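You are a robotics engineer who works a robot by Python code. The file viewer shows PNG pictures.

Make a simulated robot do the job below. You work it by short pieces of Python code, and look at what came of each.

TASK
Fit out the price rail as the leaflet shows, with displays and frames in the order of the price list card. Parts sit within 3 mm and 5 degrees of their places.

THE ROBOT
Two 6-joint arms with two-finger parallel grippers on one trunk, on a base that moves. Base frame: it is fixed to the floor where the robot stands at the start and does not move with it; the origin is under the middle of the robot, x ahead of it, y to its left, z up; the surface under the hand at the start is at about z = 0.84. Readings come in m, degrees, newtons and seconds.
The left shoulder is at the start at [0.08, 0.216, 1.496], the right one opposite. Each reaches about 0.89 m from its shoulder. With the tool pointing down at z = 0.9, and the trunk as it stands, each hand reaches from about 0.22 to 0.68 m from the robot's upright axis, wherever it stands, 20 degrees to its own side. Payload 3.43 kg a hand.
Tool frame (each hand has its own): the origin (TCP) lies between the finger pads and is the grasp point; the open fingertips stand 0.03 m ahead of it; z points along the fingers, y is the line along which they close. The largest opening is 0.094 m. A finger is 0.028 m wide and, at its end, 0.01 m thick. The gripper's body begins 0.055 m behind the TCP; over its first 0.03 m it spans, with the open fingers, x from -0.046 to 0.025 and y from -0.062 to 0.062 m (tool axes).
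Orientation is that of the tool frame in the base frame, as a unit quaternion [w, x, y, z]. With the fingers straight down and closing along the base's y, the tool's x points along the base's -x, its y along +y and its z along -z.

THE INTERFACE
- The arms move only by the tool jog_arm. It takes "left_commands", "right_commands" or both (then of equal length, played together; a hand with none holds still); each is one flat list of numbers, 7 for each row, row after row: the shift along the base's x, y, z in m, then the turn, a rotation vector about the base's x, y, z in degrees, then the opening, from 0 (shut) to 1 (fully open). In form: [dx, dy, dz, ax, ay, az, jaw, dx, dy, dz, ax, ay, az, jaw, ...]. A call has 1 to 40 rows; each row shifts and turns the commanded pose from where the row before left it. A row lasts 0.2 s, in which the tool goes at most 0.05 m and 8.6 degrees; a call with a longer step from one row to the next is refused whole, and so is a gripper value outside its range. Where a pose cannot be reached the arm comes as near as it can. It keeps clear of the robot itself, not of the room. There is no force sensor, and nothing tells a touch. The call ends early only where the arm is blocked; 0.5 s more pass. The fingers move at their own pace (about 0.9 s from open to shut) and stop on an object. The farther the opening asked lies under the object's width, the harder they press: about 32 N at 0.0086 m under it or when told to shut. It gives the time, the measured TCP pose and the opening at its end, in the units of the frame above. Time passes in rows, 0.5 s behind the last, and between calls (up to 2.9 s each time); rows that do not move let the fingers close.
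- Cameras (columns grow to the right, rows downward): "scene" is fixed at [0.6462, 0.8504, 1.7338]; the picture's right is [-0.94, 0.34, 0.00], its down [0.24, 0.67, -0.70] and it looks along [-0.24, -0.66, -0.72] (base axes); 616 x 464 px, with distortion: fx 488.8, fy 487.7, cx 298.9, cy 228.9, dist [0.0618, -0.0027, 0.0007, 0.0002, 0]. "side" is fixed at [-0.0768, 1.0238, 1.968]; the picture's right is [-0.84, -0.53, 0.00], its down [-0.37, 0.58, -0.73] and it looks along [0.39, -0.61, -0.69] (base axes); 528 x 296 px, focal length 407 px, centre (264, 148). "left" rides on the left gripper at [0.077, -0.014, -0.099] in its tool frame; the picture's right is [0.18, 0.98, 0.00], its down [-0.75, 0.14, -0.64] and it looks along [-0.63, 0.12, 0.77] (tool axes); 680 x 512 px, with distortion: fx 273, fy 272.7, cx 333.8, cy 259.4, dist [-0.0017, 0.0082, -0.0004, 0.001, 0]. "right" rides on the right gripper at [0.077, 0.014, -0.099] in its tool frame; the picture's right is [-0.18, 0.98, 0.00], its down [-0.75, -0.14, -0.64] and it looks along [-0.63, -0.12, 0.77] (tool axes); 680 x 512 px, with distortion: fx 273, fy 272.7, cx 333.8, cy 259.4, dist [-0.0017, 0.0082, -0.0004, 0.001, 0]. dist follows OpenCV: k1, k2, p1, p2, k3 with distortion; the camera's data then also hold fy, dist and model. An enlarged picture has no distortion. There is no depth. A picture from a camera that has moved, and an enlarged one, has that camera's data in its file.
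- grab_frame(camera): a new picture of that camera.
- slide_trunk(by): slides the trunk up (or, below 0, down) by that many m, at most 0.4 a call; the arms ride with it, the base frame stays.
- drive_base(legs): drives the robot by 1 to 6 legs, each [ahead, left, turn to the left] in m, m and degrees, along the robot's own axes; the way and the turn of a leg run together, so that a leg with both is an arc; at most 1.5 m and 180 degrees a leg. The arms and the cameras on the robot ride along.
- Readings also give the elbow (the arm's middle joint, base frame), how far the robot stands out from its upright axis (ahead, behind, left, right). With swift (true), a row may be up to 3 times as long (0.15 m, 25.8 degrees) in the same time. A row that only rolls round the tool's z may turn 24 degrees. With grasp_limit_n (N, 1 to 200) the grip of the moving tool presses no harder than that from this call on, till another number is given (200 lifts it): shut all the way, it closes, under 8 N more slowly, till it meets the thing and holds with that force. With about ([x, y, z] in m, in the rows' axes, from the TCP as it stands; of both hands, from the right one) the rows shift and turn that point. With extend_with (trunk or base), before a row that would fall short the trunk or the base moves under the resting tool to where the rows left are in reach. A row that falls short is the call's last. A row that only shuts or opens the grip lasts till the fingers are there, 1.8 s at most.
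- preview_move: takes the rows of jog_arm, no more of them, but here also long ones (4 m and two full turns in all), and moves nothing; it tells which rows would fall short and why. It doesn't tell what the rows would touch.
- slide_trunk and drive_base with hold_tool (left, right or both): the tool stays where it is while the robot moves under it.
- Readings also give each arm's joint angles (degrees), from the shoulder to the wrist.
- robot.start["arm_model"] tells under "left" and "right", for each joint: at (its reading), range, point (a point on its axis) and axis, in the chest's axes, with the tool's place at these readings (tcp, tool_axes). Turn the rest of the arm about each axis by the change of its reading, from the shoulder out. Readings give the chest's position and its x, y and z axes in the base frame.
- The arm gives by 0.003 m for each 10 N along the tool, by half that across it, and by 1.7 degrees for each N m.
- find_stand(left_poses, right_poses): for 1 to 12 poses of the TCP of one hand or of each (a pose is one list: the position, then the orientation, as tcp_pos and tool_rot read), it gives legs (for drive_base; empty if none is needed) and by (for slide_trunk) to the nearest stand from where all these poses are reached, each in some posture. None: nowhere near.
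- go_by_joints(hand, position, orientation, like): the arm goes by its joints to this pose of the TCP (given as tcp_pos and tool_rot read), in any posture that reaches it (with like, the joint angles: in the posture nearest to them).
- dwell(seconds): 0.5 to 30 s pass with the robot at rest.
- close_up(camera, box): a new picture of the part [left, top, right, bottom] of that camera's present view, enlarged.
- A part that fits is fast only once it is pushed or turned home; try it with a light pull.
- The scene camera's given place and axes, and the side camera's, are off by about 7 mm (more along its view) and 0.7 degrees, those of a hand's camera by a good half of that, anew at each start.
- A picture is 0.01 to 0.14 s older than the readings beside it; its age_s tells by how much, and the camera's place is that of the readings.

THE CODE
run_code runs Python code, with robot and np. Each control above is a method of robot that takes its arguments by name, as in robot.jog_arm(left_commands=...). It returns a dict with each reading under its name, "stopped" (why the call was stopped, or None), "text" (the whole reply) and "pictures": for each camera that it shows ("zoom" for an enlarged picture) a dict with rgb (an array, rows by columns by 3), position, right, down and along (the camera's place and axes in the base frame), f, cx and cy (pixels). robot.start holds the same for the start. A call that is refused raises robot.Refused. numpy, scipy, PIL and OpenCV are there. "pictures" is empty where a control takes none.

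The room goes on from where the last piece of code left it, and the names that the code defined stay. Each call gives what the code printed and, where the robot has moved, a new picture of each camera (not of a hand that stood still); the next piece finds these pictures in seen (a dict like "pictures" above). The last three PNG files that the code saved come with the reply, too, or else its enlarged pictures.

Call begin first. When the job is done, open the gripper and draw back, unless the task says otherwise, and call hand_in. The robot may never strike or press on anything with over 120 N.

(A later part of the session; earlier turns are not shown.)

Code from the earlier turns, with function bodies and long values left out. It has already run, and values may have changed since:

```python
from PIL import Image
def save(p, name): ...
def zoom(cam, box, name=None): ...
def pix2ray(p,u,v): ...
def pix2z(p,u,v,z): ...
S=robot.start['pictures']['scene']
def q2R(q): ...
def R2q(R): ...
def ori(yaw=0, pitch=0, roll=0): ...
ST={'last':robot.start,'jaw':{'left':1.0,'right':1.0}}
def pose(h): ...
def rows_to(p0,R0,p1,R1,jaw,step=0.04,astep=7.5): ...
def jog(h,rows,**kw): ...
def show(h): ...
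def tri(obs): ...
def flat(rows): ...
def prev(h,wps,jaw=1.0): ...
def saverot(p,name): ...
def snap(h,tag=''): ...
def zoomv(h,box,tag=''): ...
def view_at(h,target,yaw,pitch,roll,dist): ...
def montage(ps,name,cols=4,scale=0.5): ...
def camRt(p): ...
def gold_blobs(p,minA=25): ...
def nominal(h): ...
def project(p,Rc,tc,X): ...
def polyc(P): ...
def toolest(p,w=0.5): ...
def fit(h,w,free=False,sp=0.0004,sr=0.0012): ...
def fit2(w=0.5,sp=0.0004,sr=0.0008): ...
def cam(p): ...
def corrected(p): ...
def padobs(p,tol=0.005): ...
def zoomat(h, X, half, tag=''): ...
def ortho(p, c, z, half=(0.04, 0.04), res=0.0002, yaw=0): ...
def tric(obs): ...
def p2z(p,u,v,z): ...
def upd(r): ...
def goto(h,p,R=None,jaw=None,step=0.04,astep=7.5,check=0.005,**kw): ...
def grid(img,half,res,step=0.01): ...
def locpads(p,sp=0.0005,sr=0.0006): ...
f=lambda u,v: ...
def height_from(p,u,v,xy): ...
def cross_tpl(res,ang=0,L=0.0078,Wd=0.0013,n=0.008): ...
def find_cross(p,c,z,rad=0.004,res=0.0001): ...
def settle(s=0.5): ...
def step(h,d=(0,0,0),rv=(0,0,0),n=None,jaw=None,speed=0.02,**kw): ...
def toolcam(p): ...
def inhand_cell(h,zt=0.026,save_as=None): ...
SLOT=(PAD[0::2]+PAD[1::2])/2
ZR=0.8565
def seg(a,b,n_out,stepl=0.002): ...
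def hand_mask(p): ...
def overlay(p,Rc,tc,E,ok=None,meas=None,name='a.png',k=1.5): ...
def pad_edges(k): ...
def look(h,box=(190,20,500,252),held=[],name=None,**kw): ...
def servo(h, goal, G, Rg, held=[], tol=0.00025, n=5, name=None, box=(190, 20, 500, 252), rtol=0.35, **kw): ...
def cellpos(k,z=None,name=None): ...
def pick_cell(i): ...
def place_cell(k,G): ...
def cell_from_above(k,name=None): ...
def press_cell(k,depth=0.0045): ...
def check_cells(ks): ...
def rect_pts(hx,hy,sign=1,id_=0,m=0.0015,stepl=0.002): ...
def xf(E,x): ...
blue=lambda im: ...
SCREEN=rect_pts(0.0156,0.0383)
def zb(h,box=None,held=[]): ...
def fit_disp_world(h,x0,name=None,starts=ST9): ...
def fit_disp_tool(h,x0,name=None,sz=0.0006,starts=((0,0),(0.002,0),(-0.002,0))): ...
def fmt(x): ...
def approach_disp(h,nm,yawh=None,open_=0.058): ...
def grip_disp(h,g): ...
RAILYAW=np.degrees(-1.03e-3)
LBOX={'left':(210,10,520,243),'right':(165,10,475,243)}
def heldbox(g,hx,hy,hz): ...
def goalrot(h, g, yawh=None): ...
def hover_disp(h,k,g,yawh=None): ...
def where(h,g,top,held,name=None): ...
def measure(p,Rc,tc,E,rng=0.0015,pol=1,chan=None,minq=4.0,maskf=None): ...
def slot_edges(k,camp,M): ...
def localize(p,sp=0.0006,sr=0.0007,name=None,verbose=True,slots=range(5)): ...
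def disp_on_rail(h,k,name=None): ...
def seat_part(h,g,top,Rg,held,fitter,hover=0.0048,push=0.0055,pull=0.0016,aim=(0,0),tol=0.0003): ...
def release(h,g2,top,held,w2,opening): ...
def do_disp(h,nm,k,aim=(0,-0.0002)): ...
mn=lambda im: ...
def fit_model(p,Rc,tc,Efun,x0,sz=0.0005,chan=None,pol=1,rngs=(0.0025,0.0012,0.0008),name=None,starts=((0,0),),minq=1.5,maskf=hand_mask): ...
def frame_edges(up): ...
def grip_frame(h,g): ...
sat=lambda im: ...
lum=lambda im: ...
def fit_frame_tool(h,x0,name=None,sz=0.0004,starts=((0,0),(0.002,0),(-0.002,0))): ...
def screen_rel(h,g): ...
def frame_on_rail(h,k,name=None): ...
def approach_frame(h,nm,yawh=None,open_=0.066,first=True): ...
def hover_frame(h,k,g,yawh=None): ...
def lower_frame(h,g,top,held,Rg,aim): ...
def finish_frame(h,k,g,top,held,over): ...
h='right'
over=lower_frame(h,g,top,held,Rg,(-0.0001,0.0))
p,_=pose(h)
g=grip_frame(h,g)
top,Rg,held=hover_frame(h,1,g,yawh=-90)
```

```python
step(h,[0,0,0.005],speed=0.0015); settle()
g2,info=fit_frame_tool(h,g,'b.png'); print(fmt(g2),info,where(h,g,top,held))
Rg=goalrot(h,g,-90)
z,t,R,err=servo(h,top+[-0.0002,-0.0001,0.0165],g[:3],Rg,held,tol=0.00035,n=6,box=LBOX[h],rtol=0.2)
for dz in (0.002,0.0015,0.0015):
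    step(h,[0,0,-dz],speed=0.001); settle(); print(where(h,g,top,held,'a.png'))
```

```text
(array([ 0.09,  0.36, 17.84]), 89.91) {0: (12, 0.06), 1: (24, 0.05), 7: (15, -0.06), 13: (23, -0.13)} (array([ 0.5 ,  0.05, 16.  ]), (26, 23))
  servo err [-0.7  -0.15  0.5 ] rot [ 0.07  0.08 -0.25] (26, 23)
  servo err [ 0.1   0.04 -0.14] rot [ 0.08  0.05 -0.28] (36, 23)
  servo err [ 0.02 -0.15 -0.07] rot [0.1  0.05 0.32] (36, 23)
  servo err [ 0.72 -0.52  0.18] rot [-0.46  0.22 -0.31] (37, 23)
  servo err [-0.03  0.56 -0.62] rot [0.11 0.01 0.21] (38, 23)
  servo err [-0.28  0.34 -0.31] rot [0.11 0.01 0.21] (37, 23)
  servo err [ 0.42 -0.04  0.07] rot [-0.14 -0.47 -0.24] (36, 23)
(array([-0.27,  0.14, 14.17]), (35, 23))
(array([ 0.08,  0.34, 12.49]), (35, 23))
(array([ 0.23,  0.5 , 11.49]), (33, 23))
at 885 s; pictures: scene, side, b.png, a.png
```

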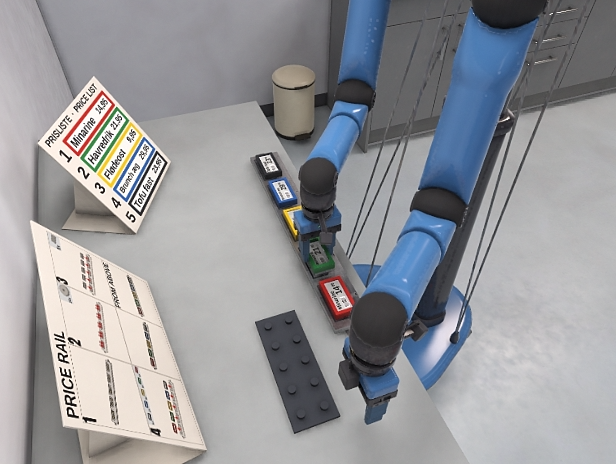

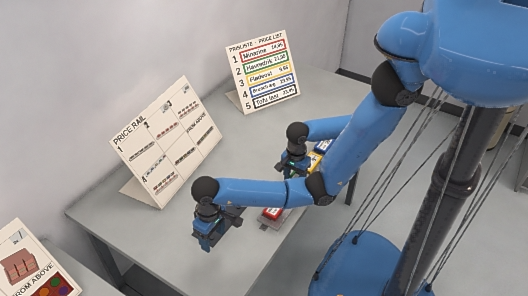

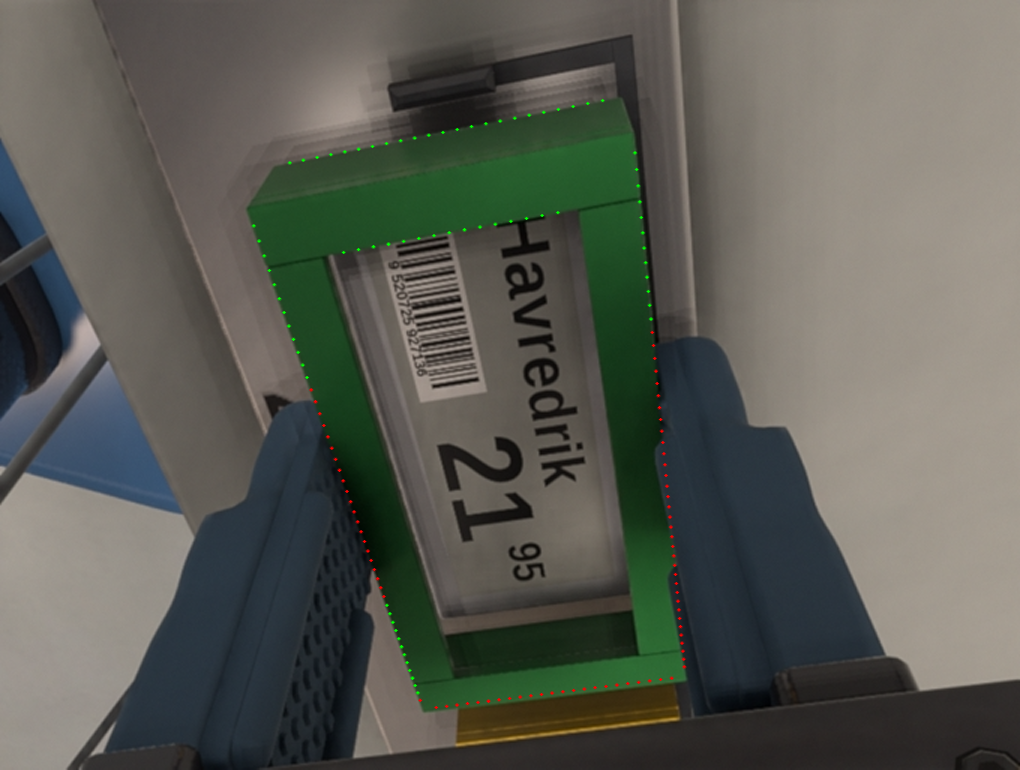

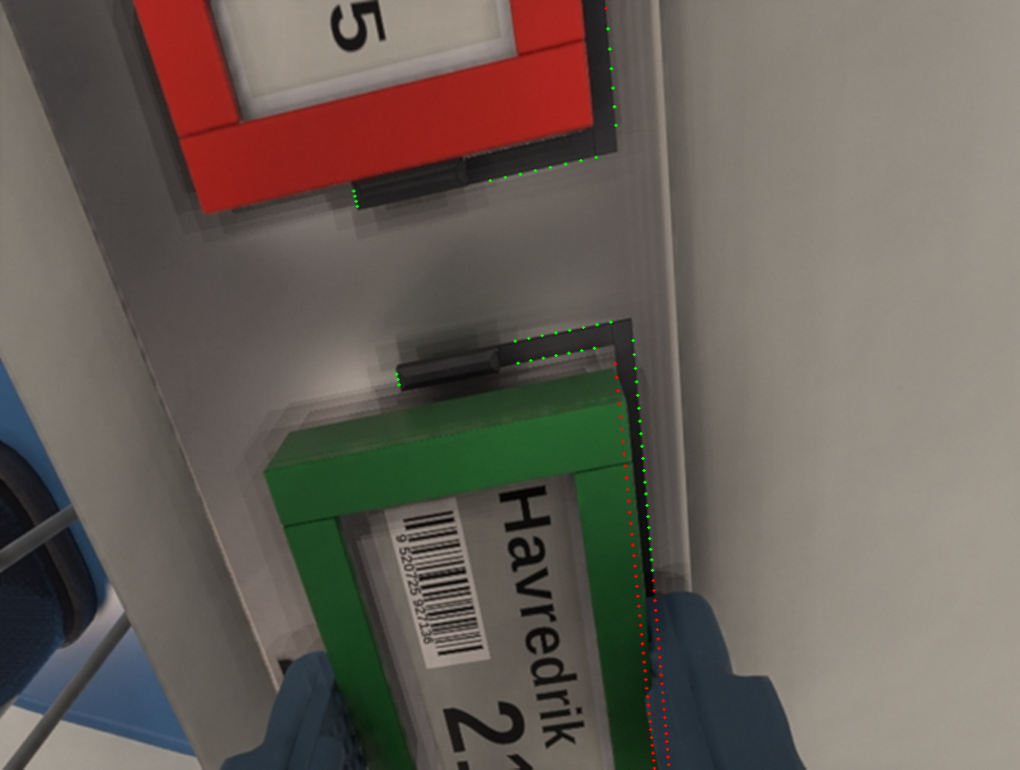

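```python
aim=np.array([-0.0001,0.0]); w=where(h,g,top,held)
for goal in (0.006,0.002):
    ww=w[0]/1000; dxy=(aim-ww[:2])*0.6
    step(h,[dxy[0],dxy[1],goal-ww[2]],speed=0.0015); settle()
    g2,info=fit_frame_tool(h,g,starts=((0,0),)); w=where(h,g,top,held,'a.png'); print(' at',goal,w,((g2-g)*1000).round(1))
    if w[0][2]>goal*1000+1.6: raise RuntimeError('hung up')
z2=w[0][2]
step(h,[0,0,-0.0035],speed=0.001); settle(); w=where(h,g,top,held,'a.png'); print(' down',w)
if w[0][2]>1.6: raise RuntimeError('not down')
finish_frame(h,1,g,top,held,0.0035-(z2-w[0][2])/1000)
```

```text
at 0.006 (array([-0.14, -0.26,  5.46]), (32, 23)) [ 0.1  0.2 -0.2  0.2]
 at 0.002 (array([ 0.22, -0.1 ,  1.9 ]), (31, 23)) [ 0.2  0.2 -0.3  0.6]
 down (array([-0.16, -0.11, -0.83]), (29, 16))
 pushed (array([-0.16, -0.1 , -0.84]), (29, 16)) (array([-0.58,  0.03,  3.42]), 0.25, 60) (array([-0.59,  0.04,  3.4 ]), 0.25, 58) over 0.0007700000000000003
 pulled (array([-0.17, -0.11, -0.83]), (29, 16)) (array([-0.6 ,  0.04,  3.47]), 0.25, 58)
 hand rose 0.71
 on rail (array([0.28, 0.25, 0.18]), np.float64(0.33), (63, 25), {0: (43, -0.13), 1: (46, -0.02), 3: (23, 0.08), 4: (38, -0.19), 6: (15, -0.12), 12: (23, -0.13)}, 'screen', array([-0.06,  1.91, -0.  ]), np.float64(-0.02))
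at 897 s; pictures: scene, right, side, a.png, c.png
```

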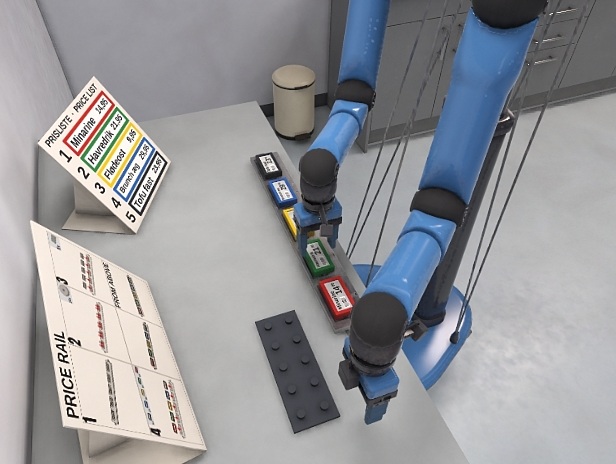

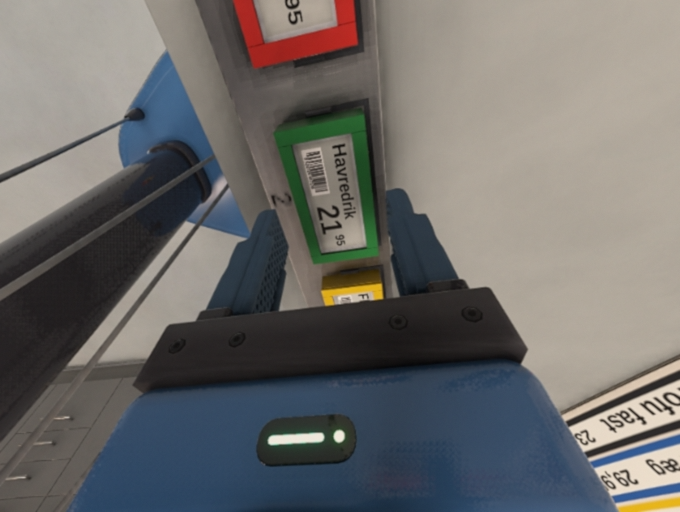

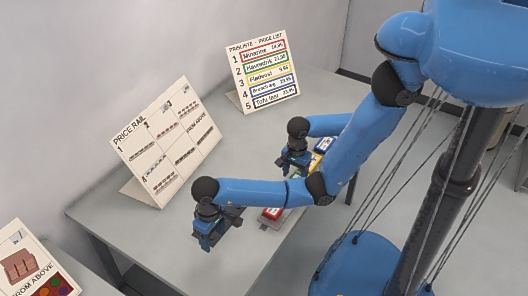

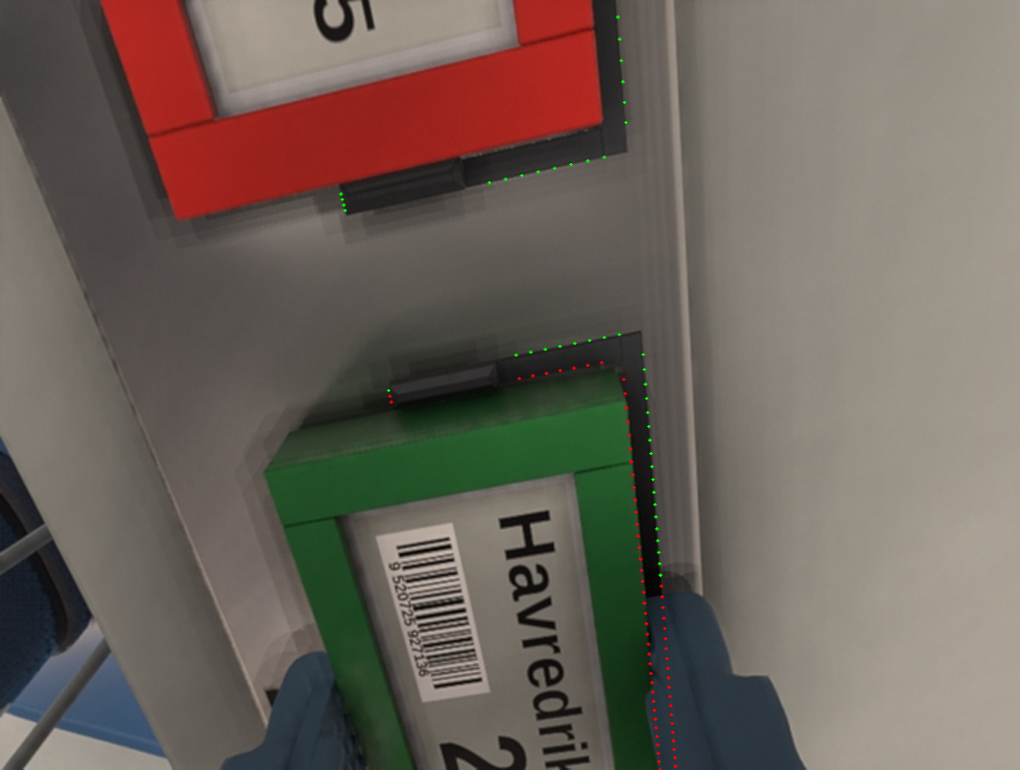

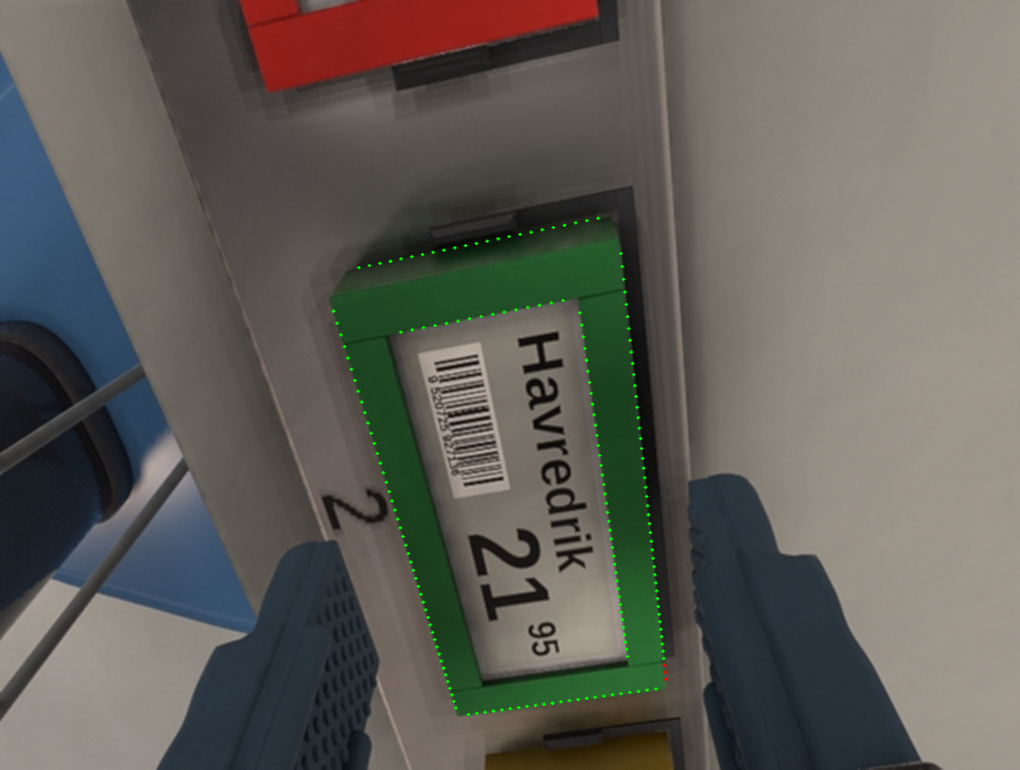

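```python
p,_=pose('right'); goto('right',[p[0],p[1],0.96],jaw=1.0); goto('right',[0.40,-0.2,0.96],ori(-45)); goto('right',[0.36,-0.52,0.97],ori(0))
h='left'; ims=[]
for k in range(5):
    goto(h,[0.385,max(SLOT[k,1],-0.19),0.945],ori(0),jaw=1.0); settle()
    zz=zoomat(h,np.r_[SLOT[k,:2],0.865],135); zz['w']=0.094; zz['held']=[]
    t,R=localize(zz,verbose=False)
    x,info=fit_model(zz,*zz['fix'],frame_edges(1),np.r_[SLOT[k,:2],ZR+0.018,0],sz=0.0006,chan=lum if k==4 else sat,minq=1.0,rngs=(0.002,0.001,0.0008))
    xs,i2=fit_model(zz,*zz['fix'],SCREEN,np.r_[SLOT[k,:2],ZR+0.014,0],sz=0.0006,chan=blue,rngs=(0.001,0.0008,0.0008))
    print(k+1,'frame',((x[:3]-np.r_[SLOT[k,:2],ZR+0.018])*1000).round(2),round(np.degrees(x[3])-RAILYAW,2),'screen',((xs[:3]-np.r_[SLOT[k,:2],ZR+0.014])*1000).round(2),round(np.degrees(xs[3])-RAILYAW,2),sum(v[0] for v in i2.values()),zz['nloc'])
    ims.append(ortho(zz,SLOT[k],ZR+0.016,(0.05,0.0625),0.0004))
Image.fromarray(np.hstack(ims)).save('a.png')
```

```text
1 frame [-0.12  0.01  0.29] 0.02 screen [ 0.31  0.23 -0.33] 0.08 92 (7, 16)
2 frame [-0.13  0.01  0.24] 0.19 screen [ 0.32  0.18 -0.34] -0.12 92 (14, 24)
3 frame [-0.11  0.    0.43] -0.11 screen [ 0.38  0.09 -0.42] 0.11 95 (15, 24)
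4 frame [0.03 0.02 0.18] -0.02 screen [ 0.41  0.08 -0.42] 0.16 94 (15, 24)
5 frame [-0.07  0.04  0.58] -0.0 screen [ 0.46 -0.28 -0.25] 0.07 100 (8, 16)
at 912 s; pictures: scene, right, left, side, a.png
```

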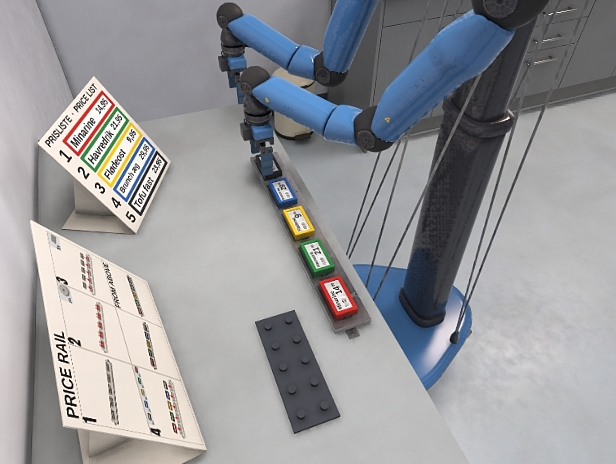

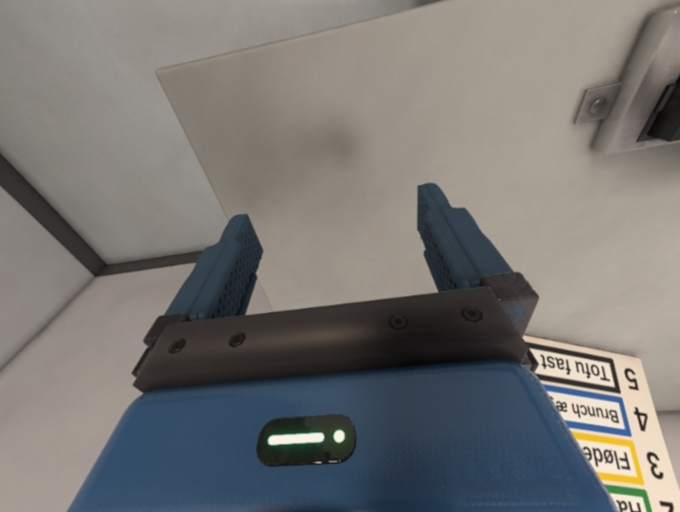

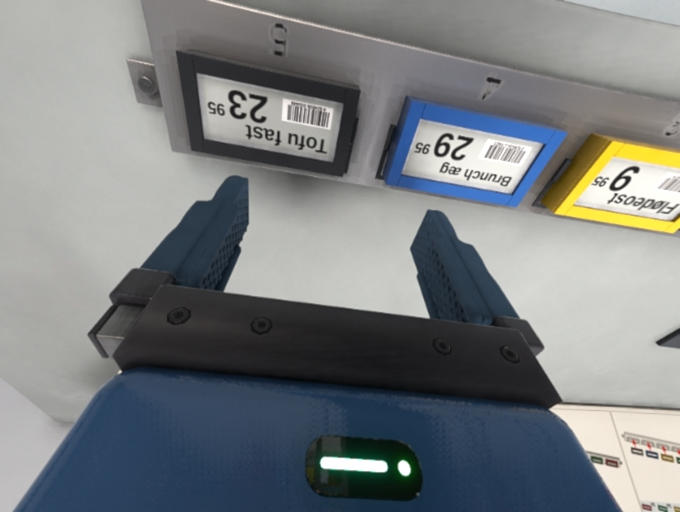

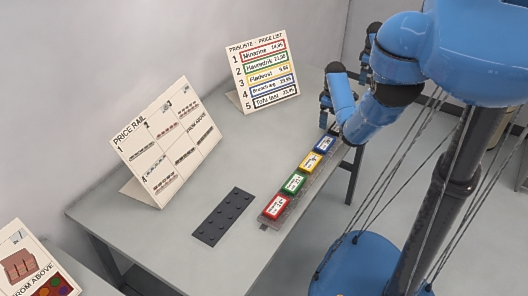

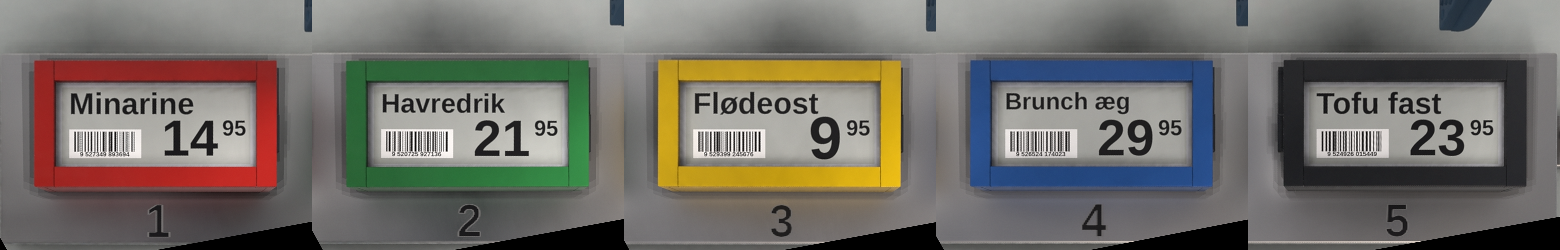

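```python
goto('left',[0.40,0.10,0.96],ori(0)); goto('left',[0.42,0.58,0.99],ori(0))
upd(robot.slide_trunk(by=0.05)); settle(2.0); show('left'); show('right')
r=robot.grab_frame(camera='scene'); now=r['pictures']['scene']
a=np.asarray(S['rgb']).astype(float); b=np.asarray(now['rgb']).astype(float)
Image.fromarray(np.clip(np.abs(a-b)*3,0,255).astype(np.uint8)).save('a.png')
save(zoom('scene',[20,70,400,355]),'b.png')
```

```text
left [0.4204 0.5818 1.04  ] ypr [ 0.34 -0.23 -0.  ] w 0.094 J [47.1, 24.8, 0.0, 83.0, 0.2, -107.7, -46.6] t 921.0
right [ 0.3596 -0.5176  1.0194] ypr [ 0.23 -0.23  0.34] w 0.094 J [47.4, 10.3, 0.0, 100.6, 0.3, -111.0, -47.5] t 921.0
at 921 s; pictures: scene, right, left, side, a.png, b.png
```

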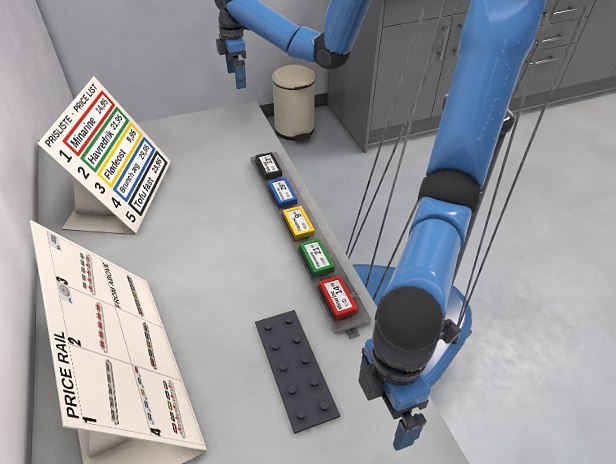

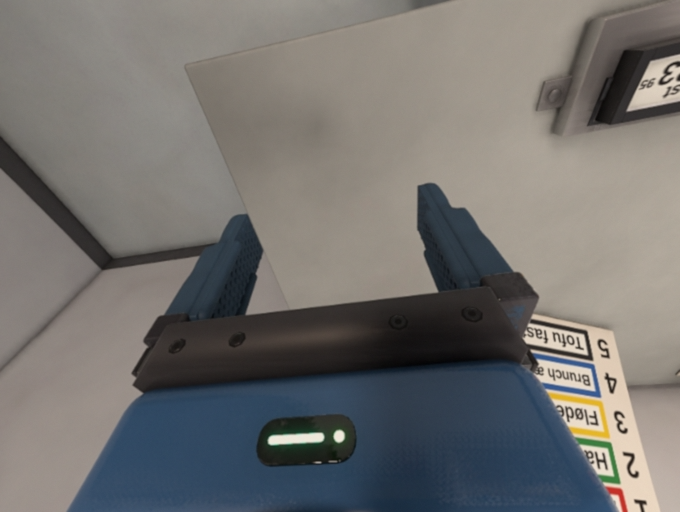

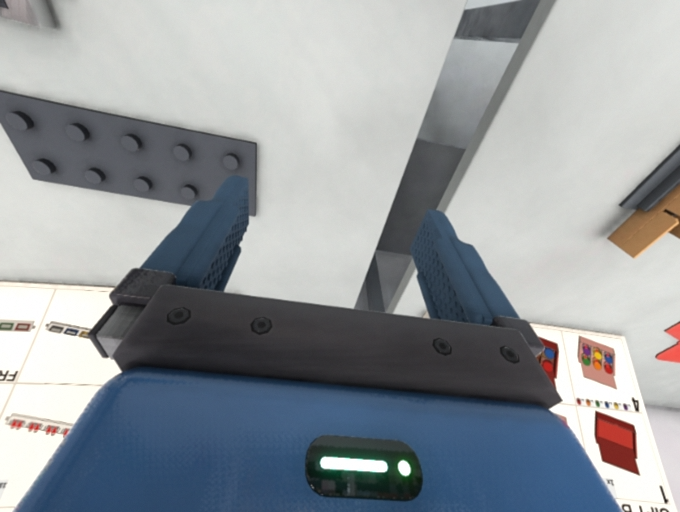

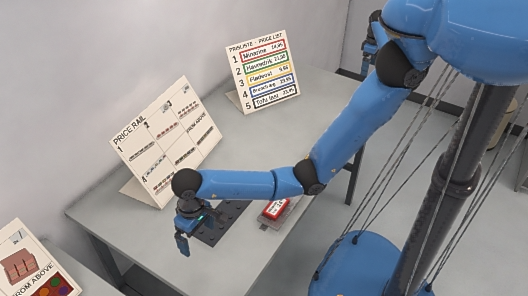

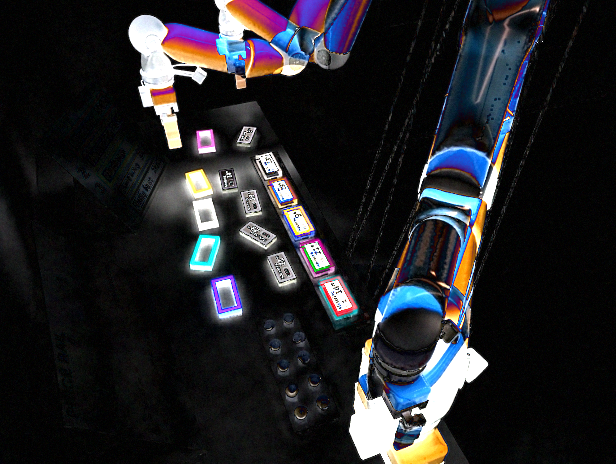

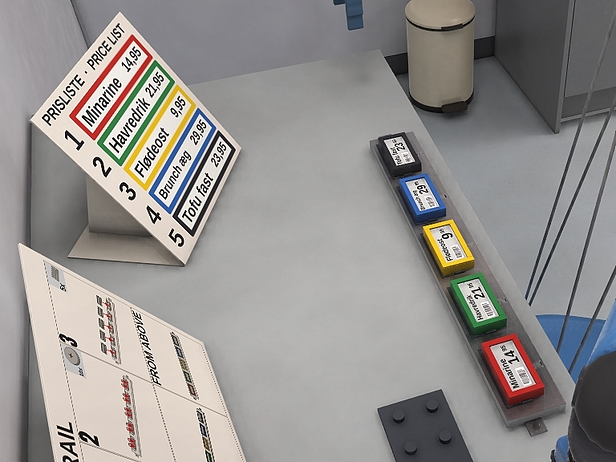

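Request:
hand_in()

```text
Handed in.
```

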